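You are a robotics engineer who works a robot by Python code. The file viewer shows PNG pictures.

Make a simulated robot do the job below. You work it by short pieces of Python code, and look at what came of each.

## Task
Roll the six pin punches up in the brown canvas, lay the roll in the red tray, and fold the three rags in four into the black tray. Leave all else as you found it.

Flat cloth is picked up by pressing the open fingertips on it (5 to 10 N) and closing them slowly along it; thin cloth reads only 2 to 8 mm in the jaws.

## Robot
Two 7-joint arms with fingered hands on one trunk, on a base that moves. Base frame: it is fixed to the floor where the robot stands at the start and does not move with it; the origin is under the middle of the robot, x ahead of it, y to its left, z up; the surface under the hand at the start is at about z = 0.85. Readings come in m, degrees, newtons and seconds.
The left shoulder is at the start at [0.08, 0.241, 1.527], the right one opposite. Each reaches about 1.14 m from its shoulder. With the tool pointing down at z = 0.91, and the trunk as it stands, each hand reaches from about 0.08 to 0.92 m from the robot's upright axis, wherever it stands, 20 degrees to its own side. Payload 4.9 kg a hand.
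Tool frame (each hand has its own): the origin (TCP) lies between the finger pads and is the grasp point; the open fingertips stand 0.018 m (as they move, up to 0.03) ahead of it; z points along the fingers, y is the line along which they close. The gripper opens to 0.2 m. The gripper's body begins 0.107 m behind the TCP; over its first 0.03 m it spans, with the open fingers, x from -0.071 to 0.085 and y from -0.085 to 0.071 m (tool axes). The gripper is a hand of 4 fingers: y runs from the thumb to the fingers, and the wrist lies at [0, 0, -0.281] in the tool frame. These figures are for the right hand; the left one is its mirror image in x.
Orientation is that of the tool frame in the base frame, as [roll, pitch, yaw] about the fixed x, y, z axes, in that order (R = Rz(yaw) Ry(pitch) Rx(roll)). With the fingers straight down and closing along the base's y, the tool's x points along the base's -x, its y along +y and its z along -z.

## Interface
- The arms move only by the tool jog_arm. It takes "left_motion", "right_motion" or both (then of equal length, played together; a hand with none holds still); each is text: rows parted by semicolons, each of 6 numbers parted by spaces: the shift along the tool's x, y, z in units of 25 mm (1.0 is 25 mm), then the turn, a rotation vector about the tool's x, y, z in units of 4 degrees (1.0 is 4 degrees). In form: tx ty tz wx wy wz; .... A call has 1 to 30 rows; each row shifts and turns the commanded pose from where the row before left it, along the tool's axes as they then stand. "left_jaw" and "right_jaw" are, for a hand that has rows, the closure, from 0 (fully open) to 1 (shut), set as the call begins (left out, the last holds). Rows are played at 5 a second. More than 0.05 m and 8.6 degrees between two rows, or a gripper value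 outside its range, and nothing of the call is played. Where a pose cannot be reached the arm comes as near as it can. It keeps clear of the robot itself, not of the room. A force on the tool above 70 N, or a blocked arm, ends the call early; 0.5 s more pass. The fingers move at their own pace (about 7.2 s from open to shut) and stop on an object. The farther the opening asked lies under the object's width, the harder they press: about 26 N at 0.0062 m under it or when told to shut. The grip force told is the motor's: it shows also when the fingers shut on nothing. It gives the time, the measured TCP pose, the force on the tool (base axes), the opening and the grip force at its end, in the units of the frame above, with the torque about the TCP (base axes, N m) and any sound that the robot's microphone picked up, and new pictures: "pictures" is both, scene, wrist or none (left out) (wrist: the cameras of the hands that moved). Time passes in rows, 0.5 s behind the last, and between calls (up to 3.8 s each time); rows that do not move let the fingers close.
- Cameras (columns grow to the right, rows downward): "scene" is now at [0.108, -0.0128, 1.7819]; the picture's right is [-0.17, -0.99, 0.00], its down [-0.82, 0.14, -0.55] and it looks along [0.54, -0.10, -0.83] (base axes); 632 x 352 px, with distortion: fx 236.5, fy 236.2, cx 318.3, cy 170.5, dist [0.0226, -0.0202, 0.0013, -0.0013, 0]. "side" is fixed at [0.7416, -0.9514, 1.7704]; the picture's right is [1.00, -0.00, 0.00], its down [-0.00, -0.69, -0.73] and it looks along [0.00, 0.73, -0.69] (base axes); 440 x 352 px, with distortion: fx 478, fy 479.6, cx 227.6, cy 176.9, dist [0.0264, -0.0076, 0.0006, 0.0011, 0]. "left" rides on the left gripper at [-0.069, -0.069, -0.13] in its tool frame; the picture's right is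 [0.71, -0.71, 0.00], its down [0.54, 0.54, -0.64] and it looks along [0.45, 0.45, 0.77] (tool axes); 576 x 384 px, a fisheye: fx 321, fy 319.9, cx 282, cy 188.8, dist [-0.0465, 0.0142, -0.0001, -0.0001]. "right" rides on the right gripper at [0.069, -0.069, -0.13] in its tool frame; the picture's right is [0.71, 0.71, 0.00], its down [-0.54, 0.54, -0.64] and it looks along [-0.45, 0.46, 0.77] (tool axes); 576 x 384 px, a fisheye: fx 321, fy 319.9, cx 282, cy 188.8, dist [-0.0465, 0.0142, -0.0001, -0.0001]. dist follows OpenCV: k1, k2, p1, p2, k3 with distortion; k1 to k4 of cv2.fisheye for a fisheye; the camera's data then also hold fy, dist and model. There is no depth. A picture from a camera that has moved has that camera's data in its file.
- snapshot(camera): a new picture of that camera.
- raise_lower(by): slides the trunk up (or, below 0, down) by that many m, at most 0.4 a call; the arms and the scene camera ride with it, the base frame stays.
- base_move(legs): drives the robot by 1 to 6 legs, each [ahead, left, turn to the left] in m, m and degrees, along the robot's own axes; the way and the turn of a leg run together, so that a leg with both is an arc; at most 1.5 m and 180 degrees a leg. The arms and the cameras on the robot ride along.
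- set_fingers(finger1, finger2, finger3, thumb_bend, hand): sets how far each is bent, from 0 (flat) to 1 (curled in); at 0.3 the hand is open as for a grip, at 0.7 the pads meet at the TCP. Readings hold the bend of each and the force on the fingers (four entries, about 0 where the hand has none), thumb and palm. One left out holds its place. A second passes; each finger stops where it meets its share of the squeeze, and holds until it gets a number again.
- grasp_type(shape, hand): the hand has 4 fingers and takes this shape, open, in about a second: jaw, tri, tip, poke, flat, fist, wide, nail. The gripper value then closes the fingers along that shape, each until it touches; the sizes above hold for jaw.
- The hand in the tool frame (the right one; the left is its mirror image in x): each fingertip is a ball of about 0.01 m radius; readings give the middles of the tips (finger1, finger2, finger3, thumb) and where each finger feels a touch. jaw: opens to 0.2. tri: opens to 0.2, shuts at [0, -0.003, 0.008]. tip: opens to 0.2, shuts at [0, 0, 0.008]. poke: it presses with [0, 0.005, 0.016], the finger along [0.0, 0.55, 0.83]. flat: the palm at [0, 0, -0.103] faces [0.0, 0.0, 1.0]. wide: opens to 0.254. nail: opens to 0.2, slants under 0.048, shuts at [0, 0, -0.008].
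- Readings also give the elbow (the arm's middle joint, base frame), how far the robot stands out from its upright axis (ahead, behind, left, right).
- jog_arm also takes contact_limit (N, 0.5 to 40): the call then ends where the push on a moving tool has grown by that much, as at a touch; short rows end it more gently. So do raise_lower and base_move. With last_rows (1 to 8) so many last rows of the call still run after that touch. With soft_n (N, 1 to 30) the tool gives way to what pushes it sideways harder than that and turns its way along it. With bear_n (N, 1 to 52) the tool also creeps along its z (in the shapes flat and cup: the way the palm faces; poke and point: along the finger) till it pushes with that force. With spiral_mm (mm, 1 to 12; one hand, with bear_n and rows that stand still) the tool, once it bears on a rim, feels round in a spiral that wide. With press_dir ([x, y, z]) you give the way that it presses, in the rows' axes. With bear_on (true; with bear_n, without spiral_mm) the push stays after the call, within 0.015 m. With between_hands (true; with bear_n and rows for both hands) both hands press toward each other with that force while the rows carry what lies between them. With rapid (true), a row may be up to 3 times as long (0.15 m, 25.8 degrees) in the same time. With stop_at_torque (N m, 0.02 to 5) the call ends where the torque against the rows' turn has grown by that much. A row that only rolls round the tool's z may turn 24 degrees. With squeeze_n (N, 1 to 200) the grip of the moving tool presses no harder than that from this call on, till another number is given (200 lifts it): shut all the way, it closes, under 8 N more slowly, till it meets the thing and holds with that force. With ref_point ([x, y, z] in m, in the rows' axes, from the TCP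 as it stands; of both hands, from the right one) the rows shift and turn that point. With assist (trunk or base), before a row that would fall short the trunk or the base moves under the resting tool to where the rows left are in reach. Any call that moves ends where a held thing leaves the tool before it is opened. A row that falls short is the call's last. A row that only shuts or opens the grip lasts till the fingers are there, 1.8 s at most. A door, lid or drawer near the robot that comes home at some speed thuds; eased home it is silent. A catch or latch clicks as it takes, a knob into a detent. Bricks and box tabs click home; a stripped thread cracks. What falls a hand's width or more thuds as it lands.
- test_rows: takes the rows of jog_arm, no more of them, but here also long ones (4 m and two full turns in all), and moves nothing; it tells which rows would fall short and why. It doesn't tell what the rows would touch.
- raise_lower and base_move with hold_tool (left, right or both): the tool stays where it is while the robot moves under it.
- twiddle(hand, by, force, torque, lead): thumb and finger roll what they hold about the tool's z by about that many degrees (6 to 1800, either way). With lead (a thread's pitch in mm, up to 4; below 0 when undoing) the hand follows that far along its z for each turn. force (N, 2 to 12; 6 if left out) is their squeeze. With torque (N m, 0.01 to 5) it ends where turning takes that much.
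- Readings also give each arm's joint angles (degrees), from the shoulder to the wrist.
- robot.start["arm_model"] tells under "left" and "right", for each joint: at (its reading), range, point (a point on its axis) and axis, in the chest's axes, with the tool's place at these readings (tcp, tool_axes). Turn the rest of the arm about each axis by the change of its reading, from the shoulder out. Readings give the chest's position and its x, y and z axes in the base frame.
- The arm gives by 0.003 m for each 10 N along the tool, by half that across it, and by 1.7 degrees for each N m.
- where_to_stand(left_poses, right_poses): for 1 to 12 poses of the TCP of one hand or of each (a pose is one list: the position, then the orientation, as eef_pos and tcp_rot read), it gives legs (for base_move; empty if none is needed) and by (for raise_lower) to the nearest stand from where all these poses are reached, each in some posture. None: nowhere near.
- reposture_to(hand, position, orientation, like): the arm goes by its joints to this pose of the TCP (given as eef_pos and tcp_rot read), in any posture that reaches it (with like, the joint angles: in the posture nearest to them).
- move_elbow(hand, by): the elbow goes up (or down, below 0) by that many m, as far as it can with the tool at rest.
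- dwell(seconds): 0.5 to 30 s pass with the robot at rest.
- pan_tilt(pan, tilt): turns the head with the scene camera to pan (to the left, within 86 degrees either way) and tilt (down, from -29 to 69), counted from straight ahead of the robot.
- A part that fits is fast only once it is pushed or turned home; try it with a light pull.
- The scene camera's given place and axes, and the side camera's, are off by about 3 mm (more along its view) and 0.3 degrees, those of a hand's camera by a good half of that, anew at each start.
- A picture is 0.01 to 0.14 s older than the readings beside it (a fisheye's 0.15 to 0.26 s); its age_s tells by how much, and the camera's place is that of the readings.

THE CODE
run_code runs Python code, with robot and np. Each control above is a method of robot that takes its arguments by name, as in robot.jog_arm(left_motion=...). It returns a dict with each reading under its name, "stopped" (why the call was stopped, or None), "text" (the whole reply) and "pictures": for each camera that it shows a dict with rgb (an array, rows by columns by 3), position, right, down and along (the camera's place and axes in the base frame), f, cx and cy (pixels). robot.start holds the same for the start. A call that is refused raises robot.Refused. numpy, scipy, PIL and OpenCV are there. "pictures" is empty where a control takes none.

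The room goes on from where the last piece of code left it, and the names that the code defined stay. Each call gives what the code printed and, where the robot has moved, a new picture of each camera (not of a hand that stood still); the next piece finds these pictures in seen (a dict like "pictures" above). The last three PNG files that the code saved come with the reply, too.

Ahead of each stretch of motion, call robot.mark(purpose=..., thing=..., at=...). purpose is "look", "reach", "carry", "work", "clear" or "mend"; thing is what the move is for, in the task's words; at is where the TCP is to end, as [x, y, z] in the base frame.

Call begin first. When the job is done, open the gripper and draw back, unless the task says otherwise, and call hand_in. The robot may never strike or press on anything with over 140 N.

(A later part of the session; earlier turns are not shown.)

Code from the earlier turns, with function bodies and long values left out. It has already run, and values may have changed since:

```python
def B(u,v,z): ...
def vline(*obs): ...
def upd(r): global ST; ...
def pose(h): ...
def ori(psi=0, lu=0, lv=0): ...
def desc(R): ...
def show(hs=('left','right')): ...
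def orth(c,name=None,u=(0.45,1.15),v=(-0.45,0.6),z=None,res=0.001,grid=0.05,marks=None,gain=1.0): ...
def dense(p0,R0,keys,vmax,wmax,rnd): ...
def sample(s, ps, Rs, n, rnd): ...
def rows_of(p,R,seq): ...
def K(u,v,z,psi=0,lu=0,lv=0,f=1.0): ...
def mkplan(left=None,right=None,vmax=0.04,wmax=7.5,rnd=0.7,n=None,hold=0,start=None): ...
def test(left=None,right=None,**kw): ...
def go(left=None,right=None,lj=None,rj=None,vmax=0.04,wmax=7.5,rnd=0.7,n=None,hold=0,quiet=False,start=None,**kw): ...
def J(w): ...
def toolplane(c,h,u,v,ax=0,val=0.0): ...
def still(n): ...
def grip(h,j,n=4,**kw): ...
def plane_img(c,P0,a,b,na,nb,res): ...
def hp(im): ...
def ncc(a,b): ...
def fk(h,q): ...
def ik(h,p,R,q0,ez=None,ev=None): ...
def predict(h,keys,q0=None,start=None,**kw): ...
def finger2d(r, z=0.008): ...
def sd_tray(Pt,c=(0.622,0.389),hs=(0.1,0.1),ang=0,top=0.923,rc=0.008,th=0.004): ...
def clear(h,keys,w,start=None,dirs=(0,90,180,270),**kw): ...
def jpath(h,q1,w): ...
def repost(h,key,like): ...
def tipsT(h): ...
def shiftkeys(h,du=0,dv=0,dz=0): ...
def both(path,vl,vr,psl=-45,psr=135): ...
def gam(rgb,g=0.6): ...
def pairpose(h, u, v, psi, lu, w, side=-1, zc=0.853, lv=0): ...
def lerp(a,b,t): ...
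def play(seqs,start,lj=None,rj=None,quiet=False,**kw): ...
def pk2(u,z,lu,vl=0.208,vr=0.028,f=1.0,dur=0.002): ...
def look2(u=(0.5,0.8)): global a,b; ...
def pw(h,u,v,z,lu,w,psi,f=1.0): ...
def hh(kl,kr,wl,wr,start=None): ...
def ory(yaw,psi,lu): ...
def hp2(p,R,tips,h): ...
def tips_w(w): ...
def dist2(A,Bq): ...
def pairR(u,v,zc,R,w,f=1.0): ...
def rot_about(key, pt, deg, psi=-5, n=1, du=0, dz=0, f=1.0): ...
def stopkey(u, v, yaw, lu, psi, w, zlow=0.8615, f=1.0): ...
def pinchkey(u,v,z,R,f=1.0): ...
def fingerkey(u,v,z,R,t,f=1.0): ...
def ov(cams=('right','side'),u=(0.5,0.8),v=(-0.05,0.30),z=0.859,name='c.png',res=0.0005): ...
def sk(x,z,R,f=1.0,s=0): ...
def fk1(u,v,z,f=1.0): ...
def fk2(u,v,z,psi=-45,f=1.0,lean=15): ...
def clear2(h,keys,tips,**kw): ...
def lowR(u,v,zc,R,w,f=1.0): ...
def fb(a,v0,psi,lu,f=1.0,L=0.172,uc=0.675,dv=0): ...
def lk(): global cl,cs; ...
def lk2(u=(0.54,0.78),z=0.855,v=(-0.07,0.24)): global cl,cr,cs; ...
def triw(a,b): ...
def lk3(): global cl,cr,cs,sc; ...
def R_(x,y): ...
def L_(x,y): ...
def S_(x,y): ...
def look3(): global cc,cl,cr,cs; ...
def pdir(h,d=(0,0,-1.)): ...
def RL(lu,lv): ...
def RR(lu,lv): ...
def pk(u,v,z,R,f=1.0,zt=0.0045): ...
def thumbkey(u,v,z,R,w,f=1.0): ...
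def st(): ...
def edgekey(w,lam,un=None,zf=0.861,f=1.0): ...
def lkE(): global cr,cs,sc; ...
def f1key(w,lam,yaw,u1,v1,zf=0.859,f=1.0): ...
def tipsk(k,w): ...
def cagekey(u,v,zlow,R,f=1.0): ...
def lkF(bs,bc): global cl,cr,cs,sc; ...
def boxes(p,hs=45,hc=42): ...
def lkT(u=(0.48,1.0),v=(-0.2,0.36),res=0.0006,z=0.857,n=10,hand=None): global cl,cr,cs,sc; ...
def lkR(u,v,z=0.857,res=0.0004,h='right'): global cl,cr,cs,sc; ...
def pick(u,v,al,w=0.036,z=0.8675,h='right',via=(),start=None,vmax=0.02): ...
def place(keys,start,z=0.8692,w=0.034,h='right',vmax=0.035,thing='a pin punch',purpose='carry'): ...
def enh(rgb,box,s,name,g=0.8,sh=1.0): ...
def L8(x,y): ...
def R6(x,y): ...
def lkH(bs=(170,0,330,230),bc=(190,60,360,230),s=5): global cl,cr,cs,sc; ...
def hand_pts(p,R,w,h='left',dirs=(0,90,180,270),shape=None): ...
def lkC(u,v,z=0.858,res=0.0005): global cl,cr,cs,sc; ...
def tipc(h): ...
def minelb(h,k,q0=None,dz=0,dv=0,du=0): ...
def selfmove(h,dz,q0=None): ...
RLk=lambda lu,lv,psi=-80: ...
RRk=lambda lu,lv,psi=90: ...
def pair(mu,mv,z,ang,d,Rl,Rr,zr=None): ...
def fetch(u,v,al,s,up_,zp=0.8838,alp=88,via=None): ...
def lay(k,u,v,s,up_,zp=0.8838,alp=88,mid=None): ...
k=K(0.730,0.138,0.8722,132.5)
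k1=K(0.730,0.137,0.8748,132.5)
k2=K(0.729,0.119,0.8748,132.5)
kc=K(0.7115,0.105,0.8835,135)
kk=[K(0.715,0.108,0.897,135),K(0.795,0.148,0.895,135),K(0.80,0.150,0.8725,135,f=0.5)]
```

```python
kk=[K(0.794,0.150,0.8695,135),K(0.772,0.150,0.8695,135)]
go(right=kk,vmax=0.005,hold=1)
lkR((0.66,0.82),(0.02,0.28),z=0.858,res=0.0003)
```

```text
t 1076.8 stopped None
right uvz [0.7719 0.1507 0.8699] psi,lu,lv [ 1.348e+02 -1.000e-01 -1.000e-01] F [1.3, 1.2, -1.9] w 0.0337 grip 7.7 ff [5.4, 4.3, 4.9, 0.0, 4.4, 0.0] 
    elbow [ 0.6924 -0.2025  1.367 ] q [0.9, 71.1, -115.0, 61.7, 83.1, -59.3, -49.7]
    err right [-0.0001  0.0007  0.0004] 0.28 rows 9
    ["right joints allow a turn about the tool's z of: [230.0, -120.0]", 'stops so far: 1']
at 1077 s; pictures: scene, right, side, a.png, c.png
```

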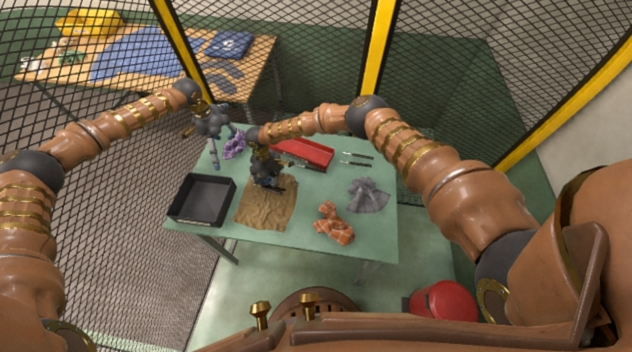

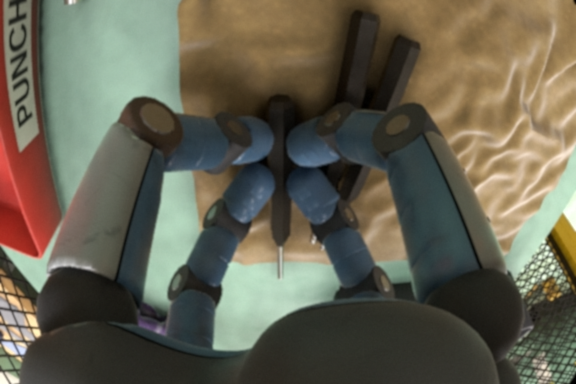

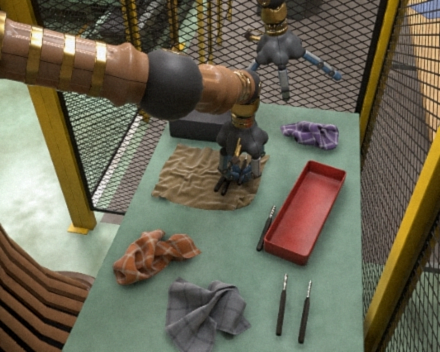

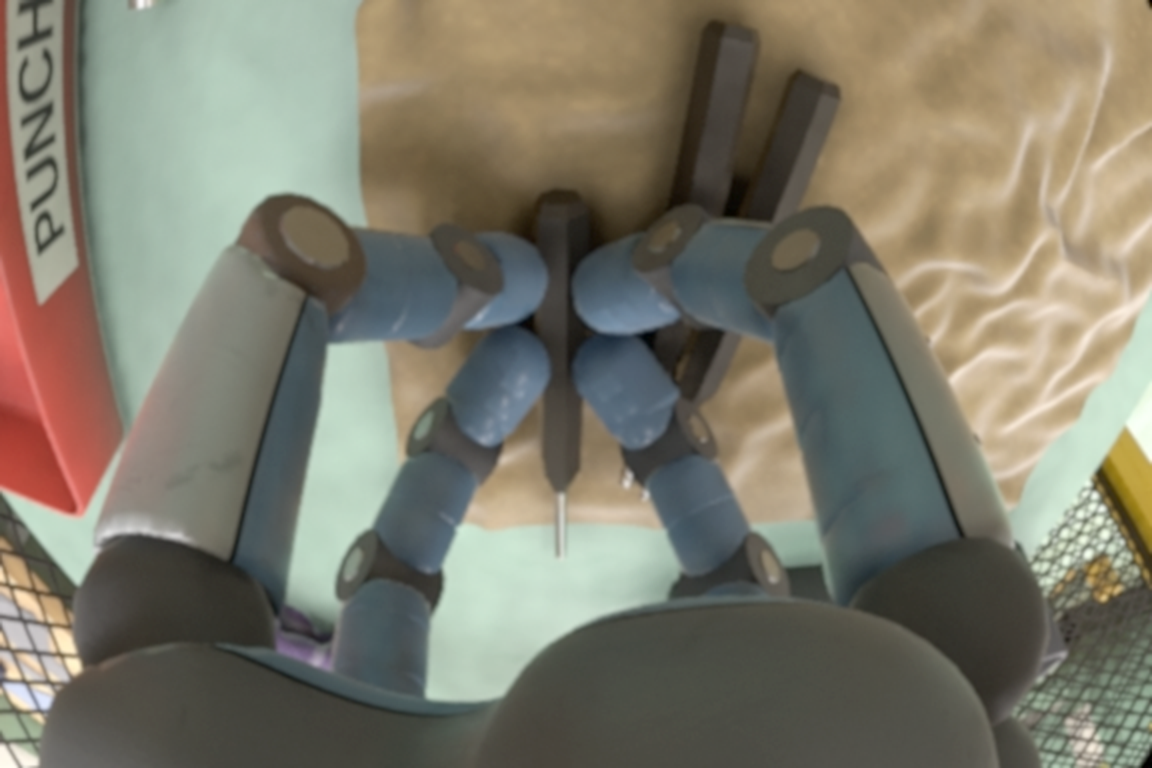

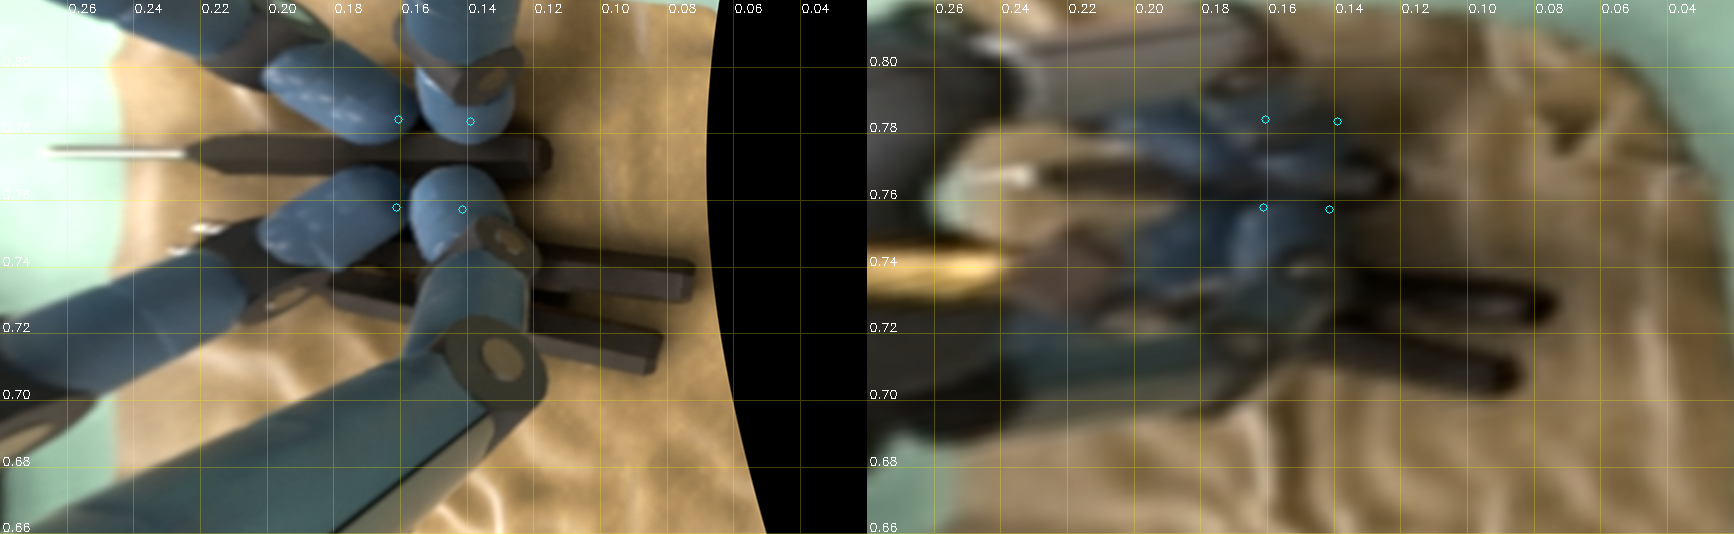

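```python
robot.mark(purpose='mend',thing='the pin punches',at=[float(x) for x in B(0.738,0.125,0.872)])
kk=[K(0.773,0.148,0.884,135),K(0.760,0.101,0.8825,132)]
go(right=kk,vmax=0.012,rj=1.0,quiet=True)
grip('right',J(0.05),4)
kk=[K(0.758,0.105,0.893,133),K(0.738,0.122,0.893,133)]
go(right=kk,rj=J(0.105),vmax=0.006,hold=4,quiet=True)
go(right=[K(0.738,0.122,0.8722,133)],vmax=0.008,hold=1)
lkR((0.66,0.82),(0.02,0.28),z=0.858,res=0.0003)
```

```text
t 1080.4 stopped None
right uvz [0.7604 0.1008 0.8836] psi,lu,lv [1.321e+02 2.000e-01 1.000e-01] F [1.5, -0.4, 1.8] w 0.0495 grip 0.0 ff [0.1, 2.4, 0.1, 0.0, 0.0, 0.1] 
    elbow [ 0.716  -0.2541  1.384 ] q [8.5, 73.7, -117.9, 73.9, 80.2, -59.3, -41.8]
   tips [[0.0355, 0.0, 0.0079], [0.0008, 0.0352, 0.0077], [-0.0338, 0.0004, 0.0078], [-0.0003, -0.0349, 0.0081]]
t 1084.8 stopped None
right uvz [0.7382 0.1219 0.872 ] psi,lu,lv [133.1   0.3  -0. ] F [-0.1, -0.4, -1.0] w 0.1046 grip 0.0 ff [0.0, 0.0, 0.1, 0.0, 0.1, 0.1] 
    elbow [ 0.7061 -0.2335  1.376 ] q [5.4, 72.4, -117.8, 72.3, 79.7, -58.8, -40.9]
    err right [ 0.0002 -0.0001 -0.0002] 0.3 rows 6
    ["right joints allow a turn about the tool's z of: [220.0, -130.0]", 'stops so far: 1']
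at 1085 s; pictures: scene, right, side, a.png, c.png
```

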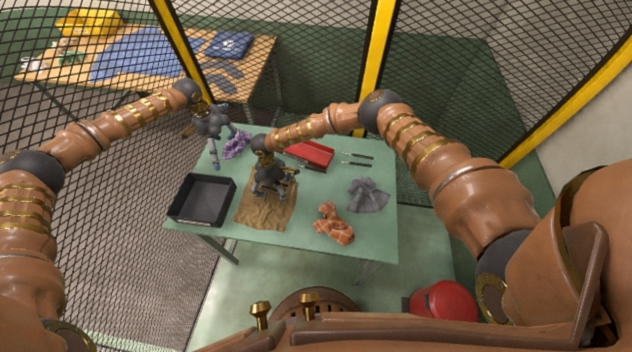

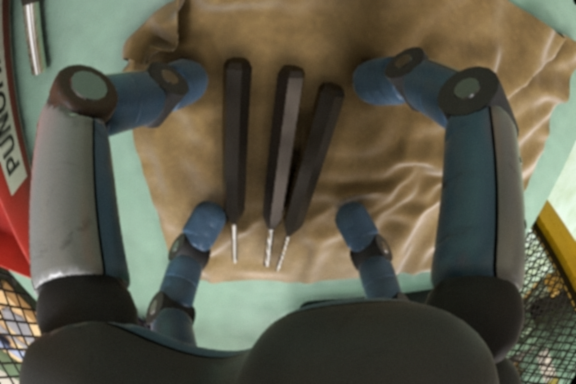

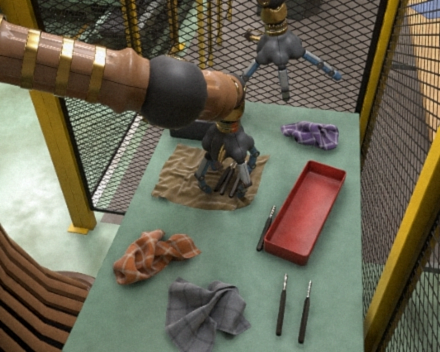

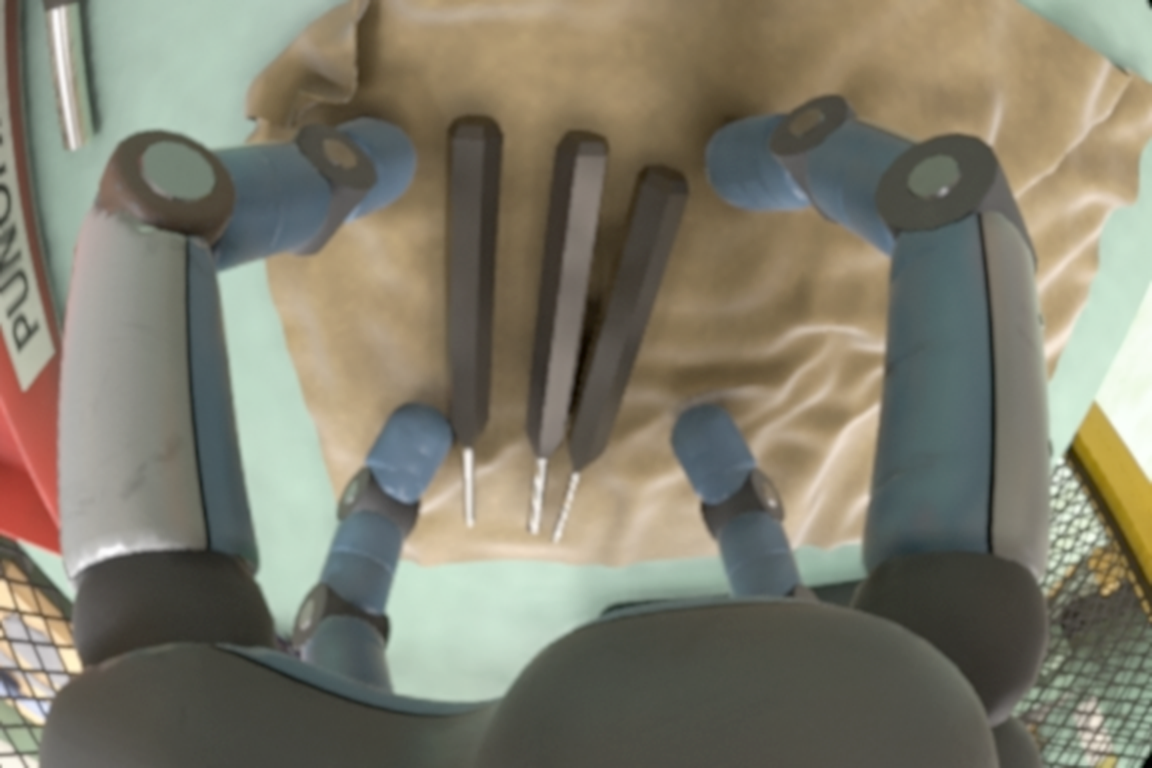

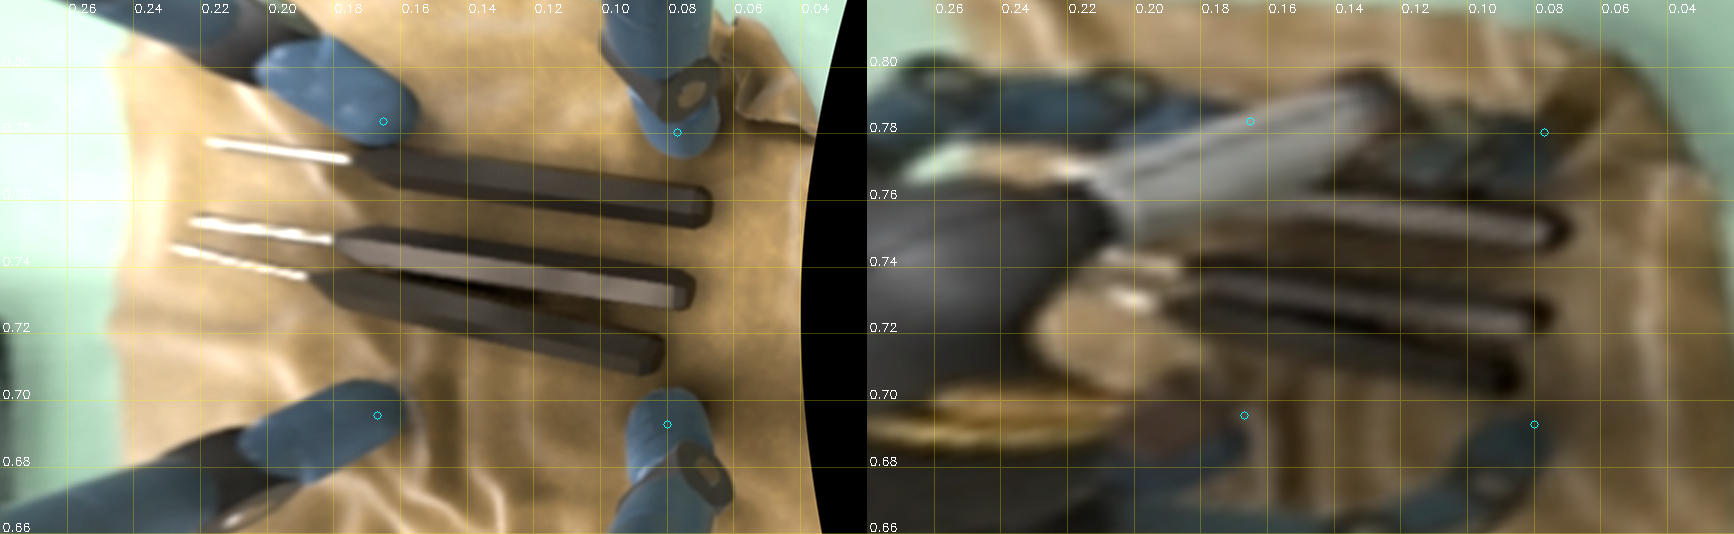

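```python
go(right=[K(0.737,0.129,0.8718,136)],rj=J(0.062),vmax=0.004,wmax=1.5,n=5,hold=6)
lkR((0.66,0.82),(0.02,0.28),z=0.858,res=0.0003)
```

```text
t 1087.5 stopped None
right uvz [0.7368 0.1288 0.8729] psi,lu,lv [1.355e+02 1.000e-01 2.000e-01] F [1.5, 0.0, 2.6] w 0.0564 grip 0.6 ff [1.3, 0.6, 0.4, 0.0, 2.1, 0.0] 
    elbow [ 0.7036 -0.2258  1.375 ] q [4.3, 72.3, -117.4, 71.3, 79.8, -59.2, -43.3]
    err right [-0.0002 -0.0002  0.0011] 0.55 rows 11
    ["right joints allow a turn about the tool's z of: [220.0, -120.0]", 'stops so far: 1']
at 1087 s; pictures: scene, right, side, a.png, c.png
```

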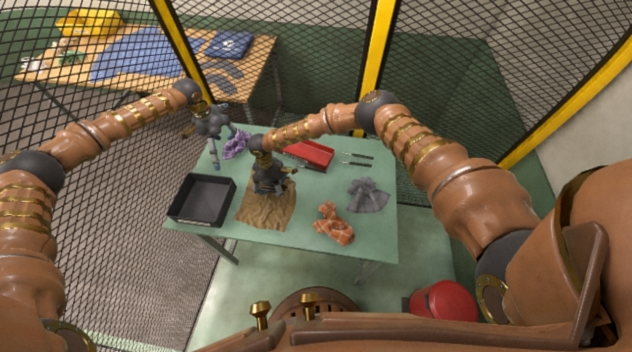

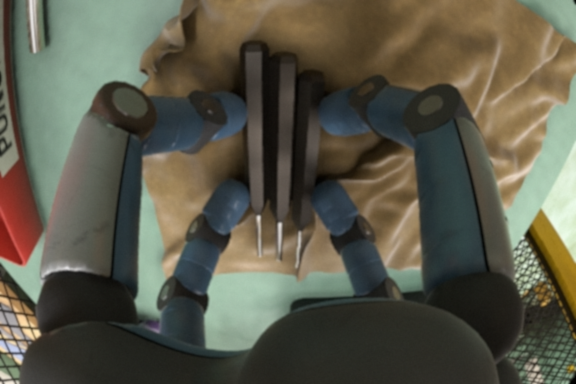

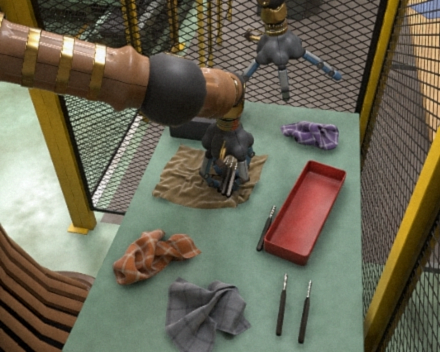

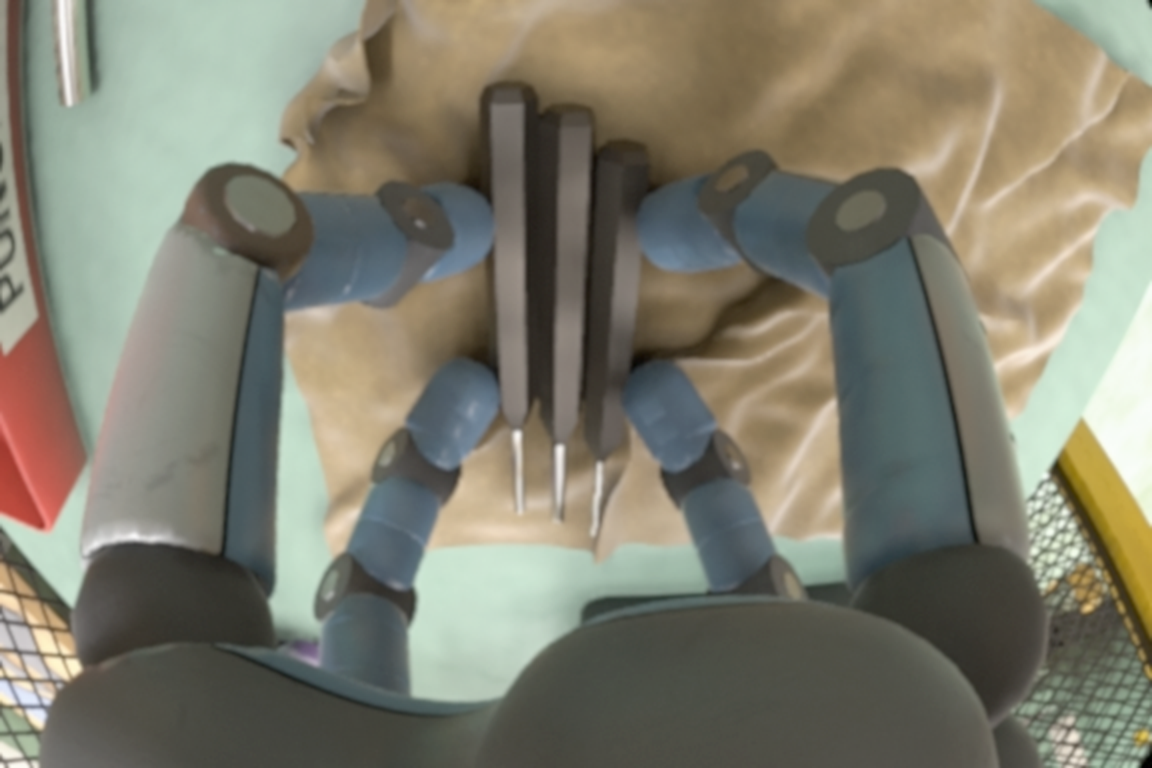

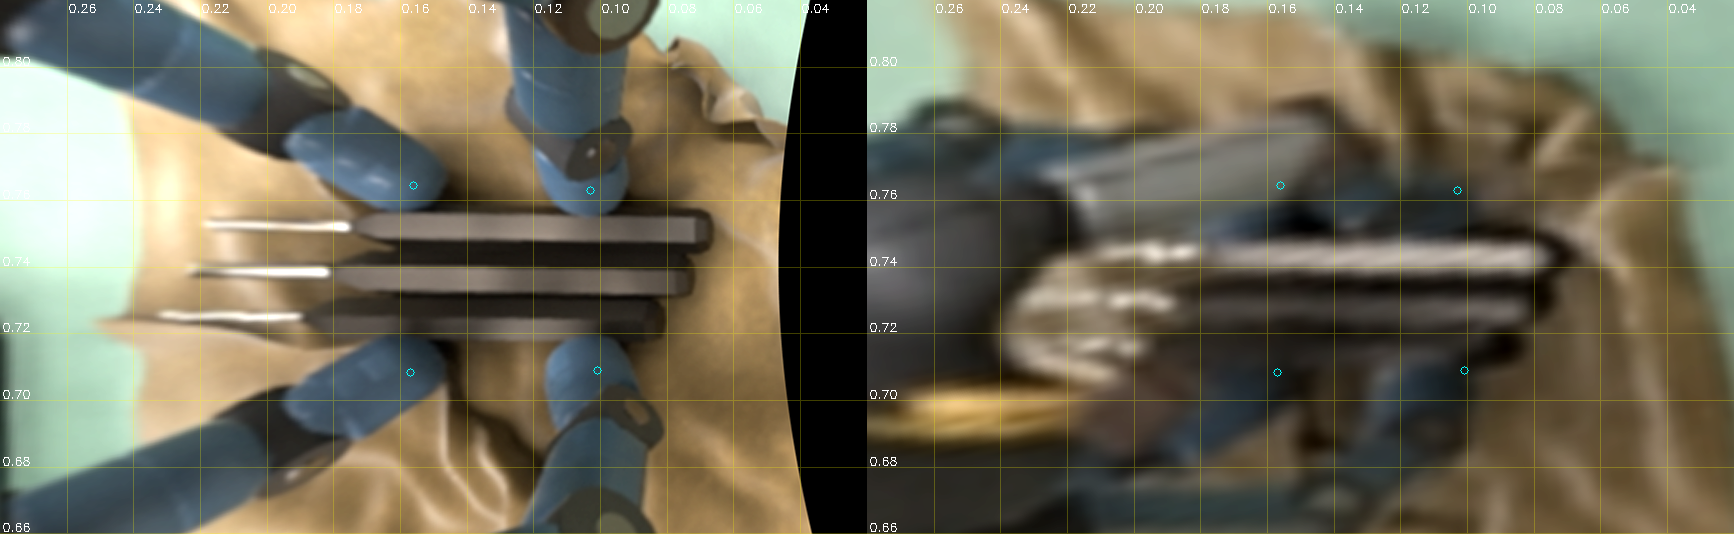

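```python
go(right=[K(0.737,0.129,0.8708,136)],rj=J(0.115),vmax=0.004,wmax=1.5,n=3,hold=9)
go(right=[K(0.737,0.126,0.92,136),K(0.76,0.06,0.97,136)],rj=J(0.034),vmax=0.02,hold=1)
lkR((0.53,0.92),(-0.12,0.28),z=0.856,res=0.0005)
```

```text
t 1090.0 stopped None
right uvz [0.7365 0.1295 0.87  ] psi,lu,lv [ 1.361e+02  1.000e-01 -3.000e-01] F [0.2, 0.4, 0.4] w 0.1152 grip 0.1 ff [0.0, 0.0, 0.0, 0.0, 0.0, 0.1] 
    elbow [ 0.7029 -0.227   1.373 ] q [4.5, 72.0, -117.4, 71.2, 79.6, -58.6, -43.9]
    err right [-0.0005  0.0005 -0.0008] 0.33 rows 12
    ["right joints allow a turn about the tool's z of: [240.0, -120.0]", 'stops so far: 1']
t 1092.2 stopped None
right uvz [0.7601 0.0593 0.9694] psi,lu,lv [136.   -0.3  -0.3] F [0.6, 1.7, 0.5] w 0.0333 grip 0.0 ff [0.1, 0.0, 0.0, 0.0, 0.0, 0.0] 
    elbow [ 0.743  -0.3132  1.446 ] q [16.6, 81.6, -117.1, 89.3, 80.3, -62.8, -40.8]
    err right [ 0.0001 -0.0007 -0.0006] 0.4 rows 10
    ["right joints allow a turn about the tool's z of: [250.0, -130.0]", 'stops so far: 1']
at 1092 s; pictures: scene, right, side, a.png, c.png
```

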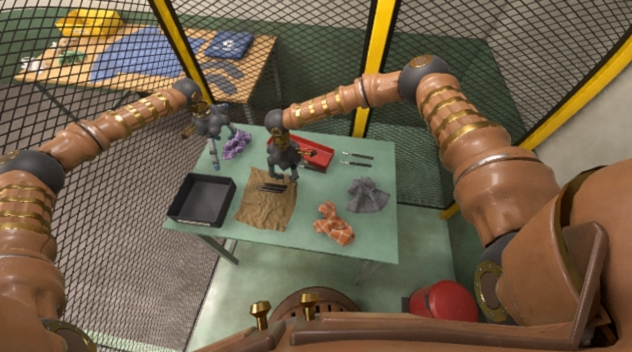

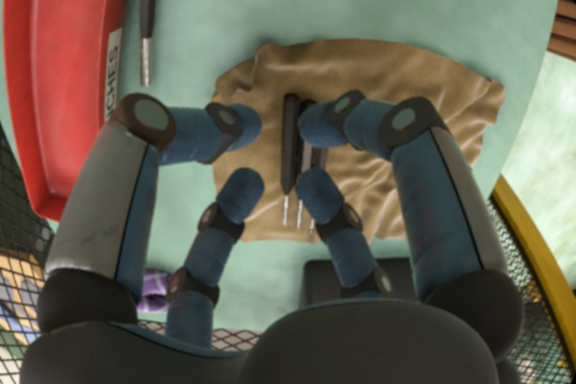

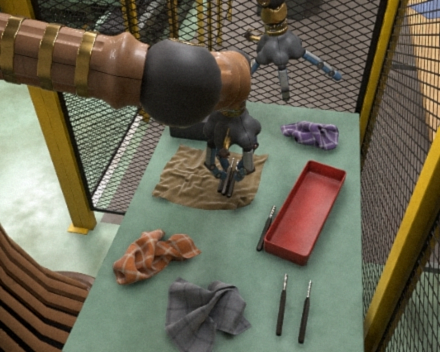

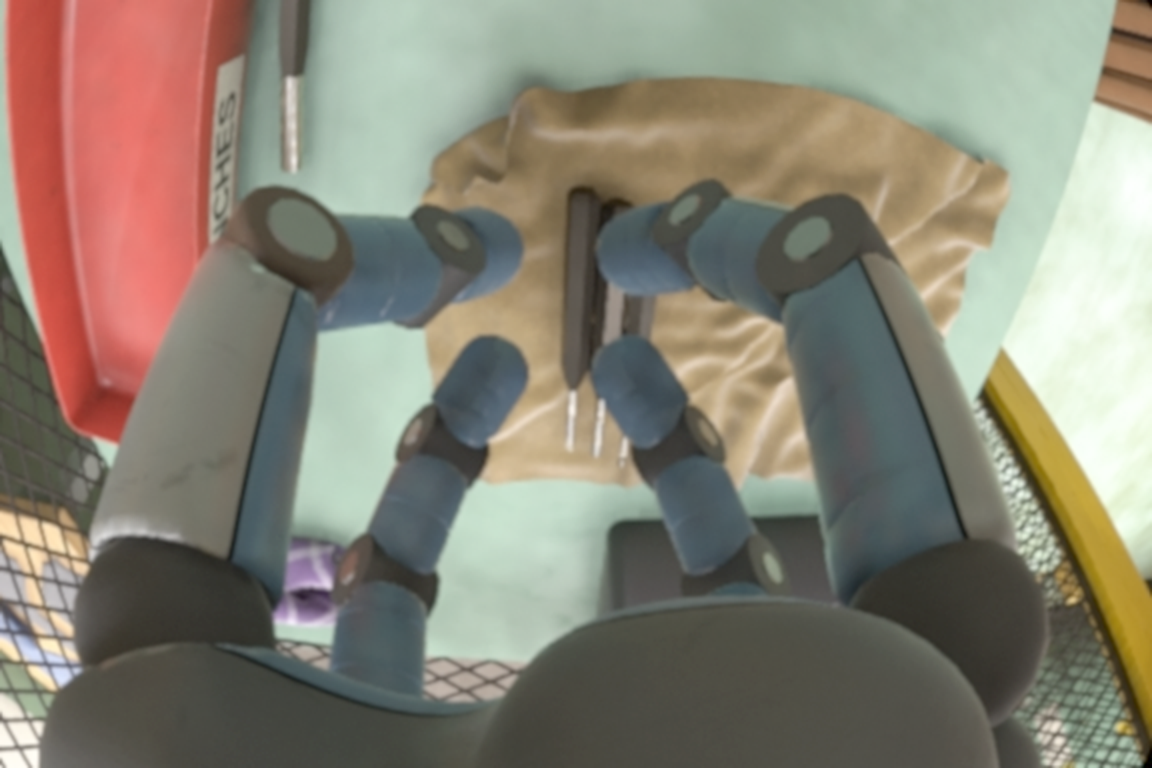

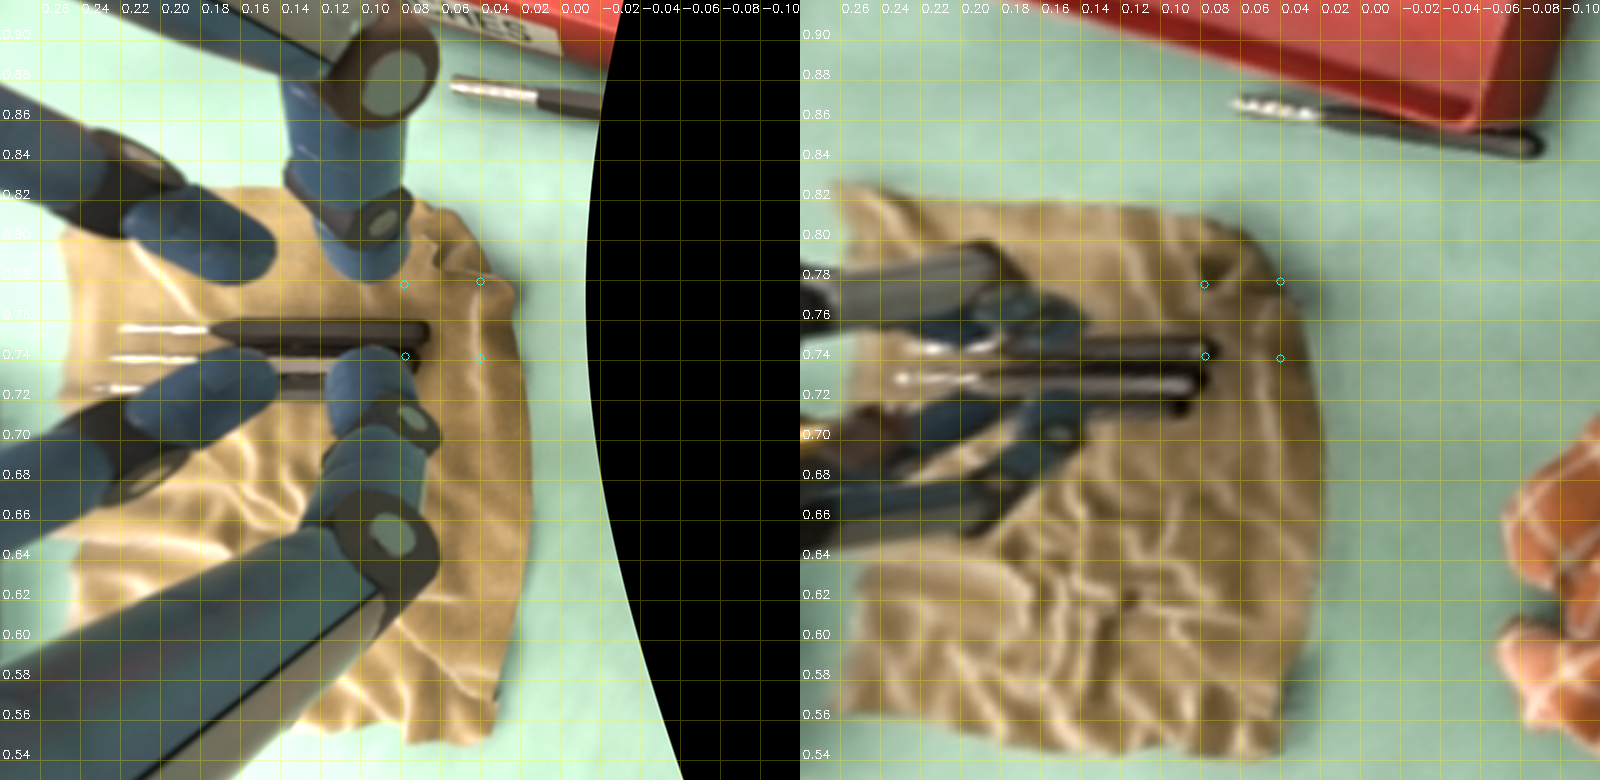

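```python
k6=K(0.865,-0.019,0.8715,82,-1,0)
kk=[K(0.83,0.0,0.97,100),K(0.862,-0.019,0.94,82,-1,0)]
clear('right',kk+[k6],0.175);clear('right',[k6],0.143,start={'right':kk[-1][:2]})
robot.mark(purpose='reach',thing='a pin punch',at=[float(x) for x in k6[0]])
go(right=kk,rj=J(0.175),vmax=0.012,wmax=4,hold=8)
lkR((0.80,0.92),(-0.14,0.10),z=0.857,res=0.00025)
```

```text
right clearance mm black,red,table,lfence,bfence [1.571e+02 9.100e+00 3.000e-01 4.218e+02 1.493e+02] at rows [ 0 10 10  0 10]
right clearance mm black,red,table,lfence,bfence [253.1   1.8   0.6 475.2 156.5] at rows [1 3 3 2 3]
t 1097.1 stopped None
right uvz [ 0.8624 -0.0182  0.9405] psi,lu,lv [82.1 -1.1  0.5] F [0.1, 1.3, 0.7] w 0.1739 grip 0.1 ff [0.0, 0.0, 0.0, 0.0, 0.1, 0.1] 
    elbow [ 0.7406 -0.3675  1.422 ] q [23.7, 78.6, -116.5, 80.0, 80.7, -62.3, -2.5]
    err right [0.0004 0.0008 0.0005] 0.5 rows 24
    ["right joints allow a turn about the tool's z of: [180.0, -160.0]", 'stops so far: 1']
at 1097 s; pictures: scene, right, side, a.png, c.png
```

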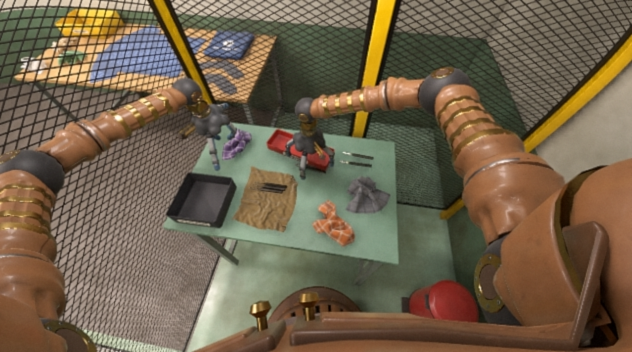

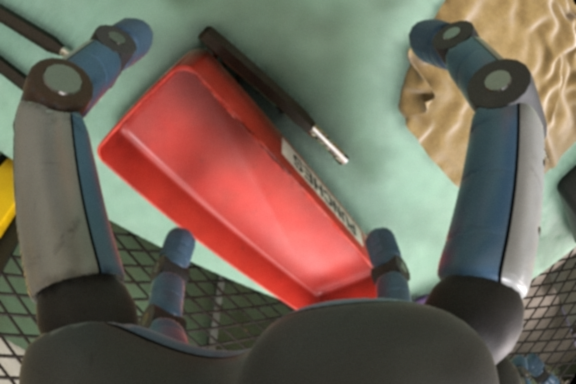

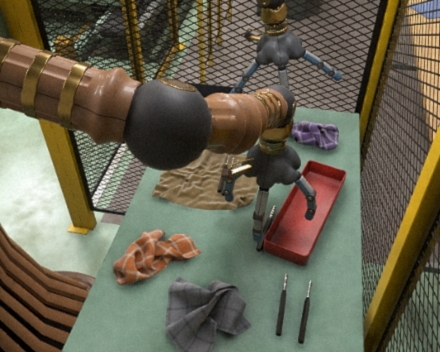

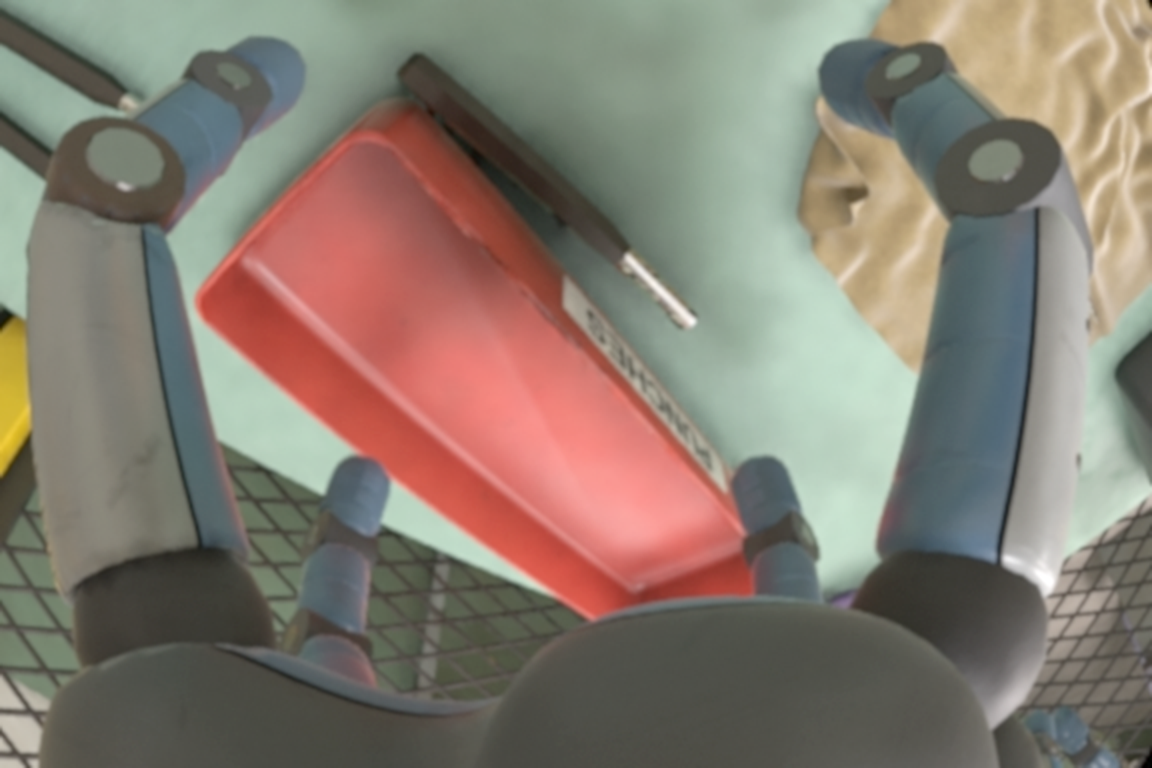

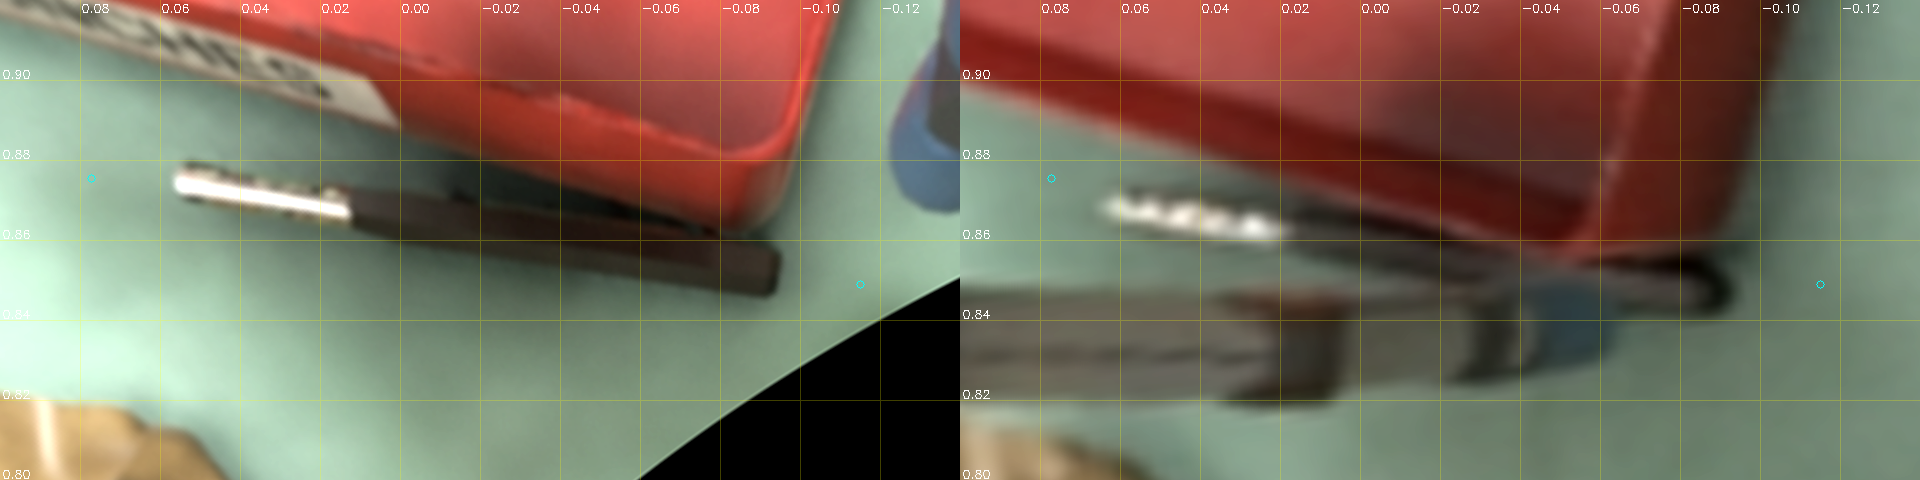

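```python
k6=K(0.8622,-0.0185,0.8713,81.2,-1,0,f=0.5)
clear('right',[k6],0.175)
go(right=[K(0.8622,-0.0185,0.90,81.2,-1,0),k6],vmax=0.015,hold=1)
print(np.round(tipsT('right'),4))
grip('right',J(0.143),5)
print(np.round(tipsT('right'),4))
lkR((0.80,0.92),(-0.14,0.10),z=0.857,res=0.00025)
```

```text
right clearance mm black,red,table,lfence,bfence [2.47e+02 1.18e+01 1.00e-01 4.67e+02 1.52e+02] at rows [2 5 5 0 0]
t 1099.4 stopped None
right uvz [ 0.8621 -0.0179  0.872 ] psi,lu,lv [81.6 -0.8 -0.3] F [0.2, 0.0, -1.6] w 0.1739 grip 0.0 ff [0.0, 0.0, 0.0, 0.0, 0.0, 0.0] 
    elbow [ 0.7264 -0.3508  1.376 ] q [21.7, 72.6, -117.9, 72.1, 79.0, -58.2, -5.4]
    err right [-0.0001  0.0006  0.0007] 0.56 rows 10
    ["right joints allow a turn about the tool's z of: [200.0, -160.0]", 'stops so far: 1']
[[ 0.7664 -0.0048  0.8628]
 [ 0.8761  0.0775  0.8647]
 [ 0.9585 -0.0322  0.8654]
 [ 0.848  -0.1143  0.8619]]
t 1101.7 stopped None
right uvz [ 0.8621 -0.0184  0.874 ] psi,lu,lv [81.6 -0.8 -0.7] F [-2.1, -0.1, 4.8] w 0.1307 grip 0.7 ff [0.1, 7.1, 0.0, 0.0, 3.5, 0.0] 
    elbow [ 0.7268 -0.3527  1.377 ] q [22.0, 72.6, -117.9, 72.4, 79.0, -58.0, -5.4]
   tips [[0.0689, -0.0003, 0.0076], [0.0008, 0.0741, 0.0082], [-0.0693, -0.0007, 0.0077], [-0.0001, -0.0825, 0.0088]]
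[[ 0.794  -0.0085  0.8656]
 [ 0.8722  0.0552  0.8668]
 [ 0.9306 -0.0291  0.8671]
 [ 0.8503 -0.0999  0.8641]]
at 1102 s; pictures: scene, right, side, a.png, c.png
```

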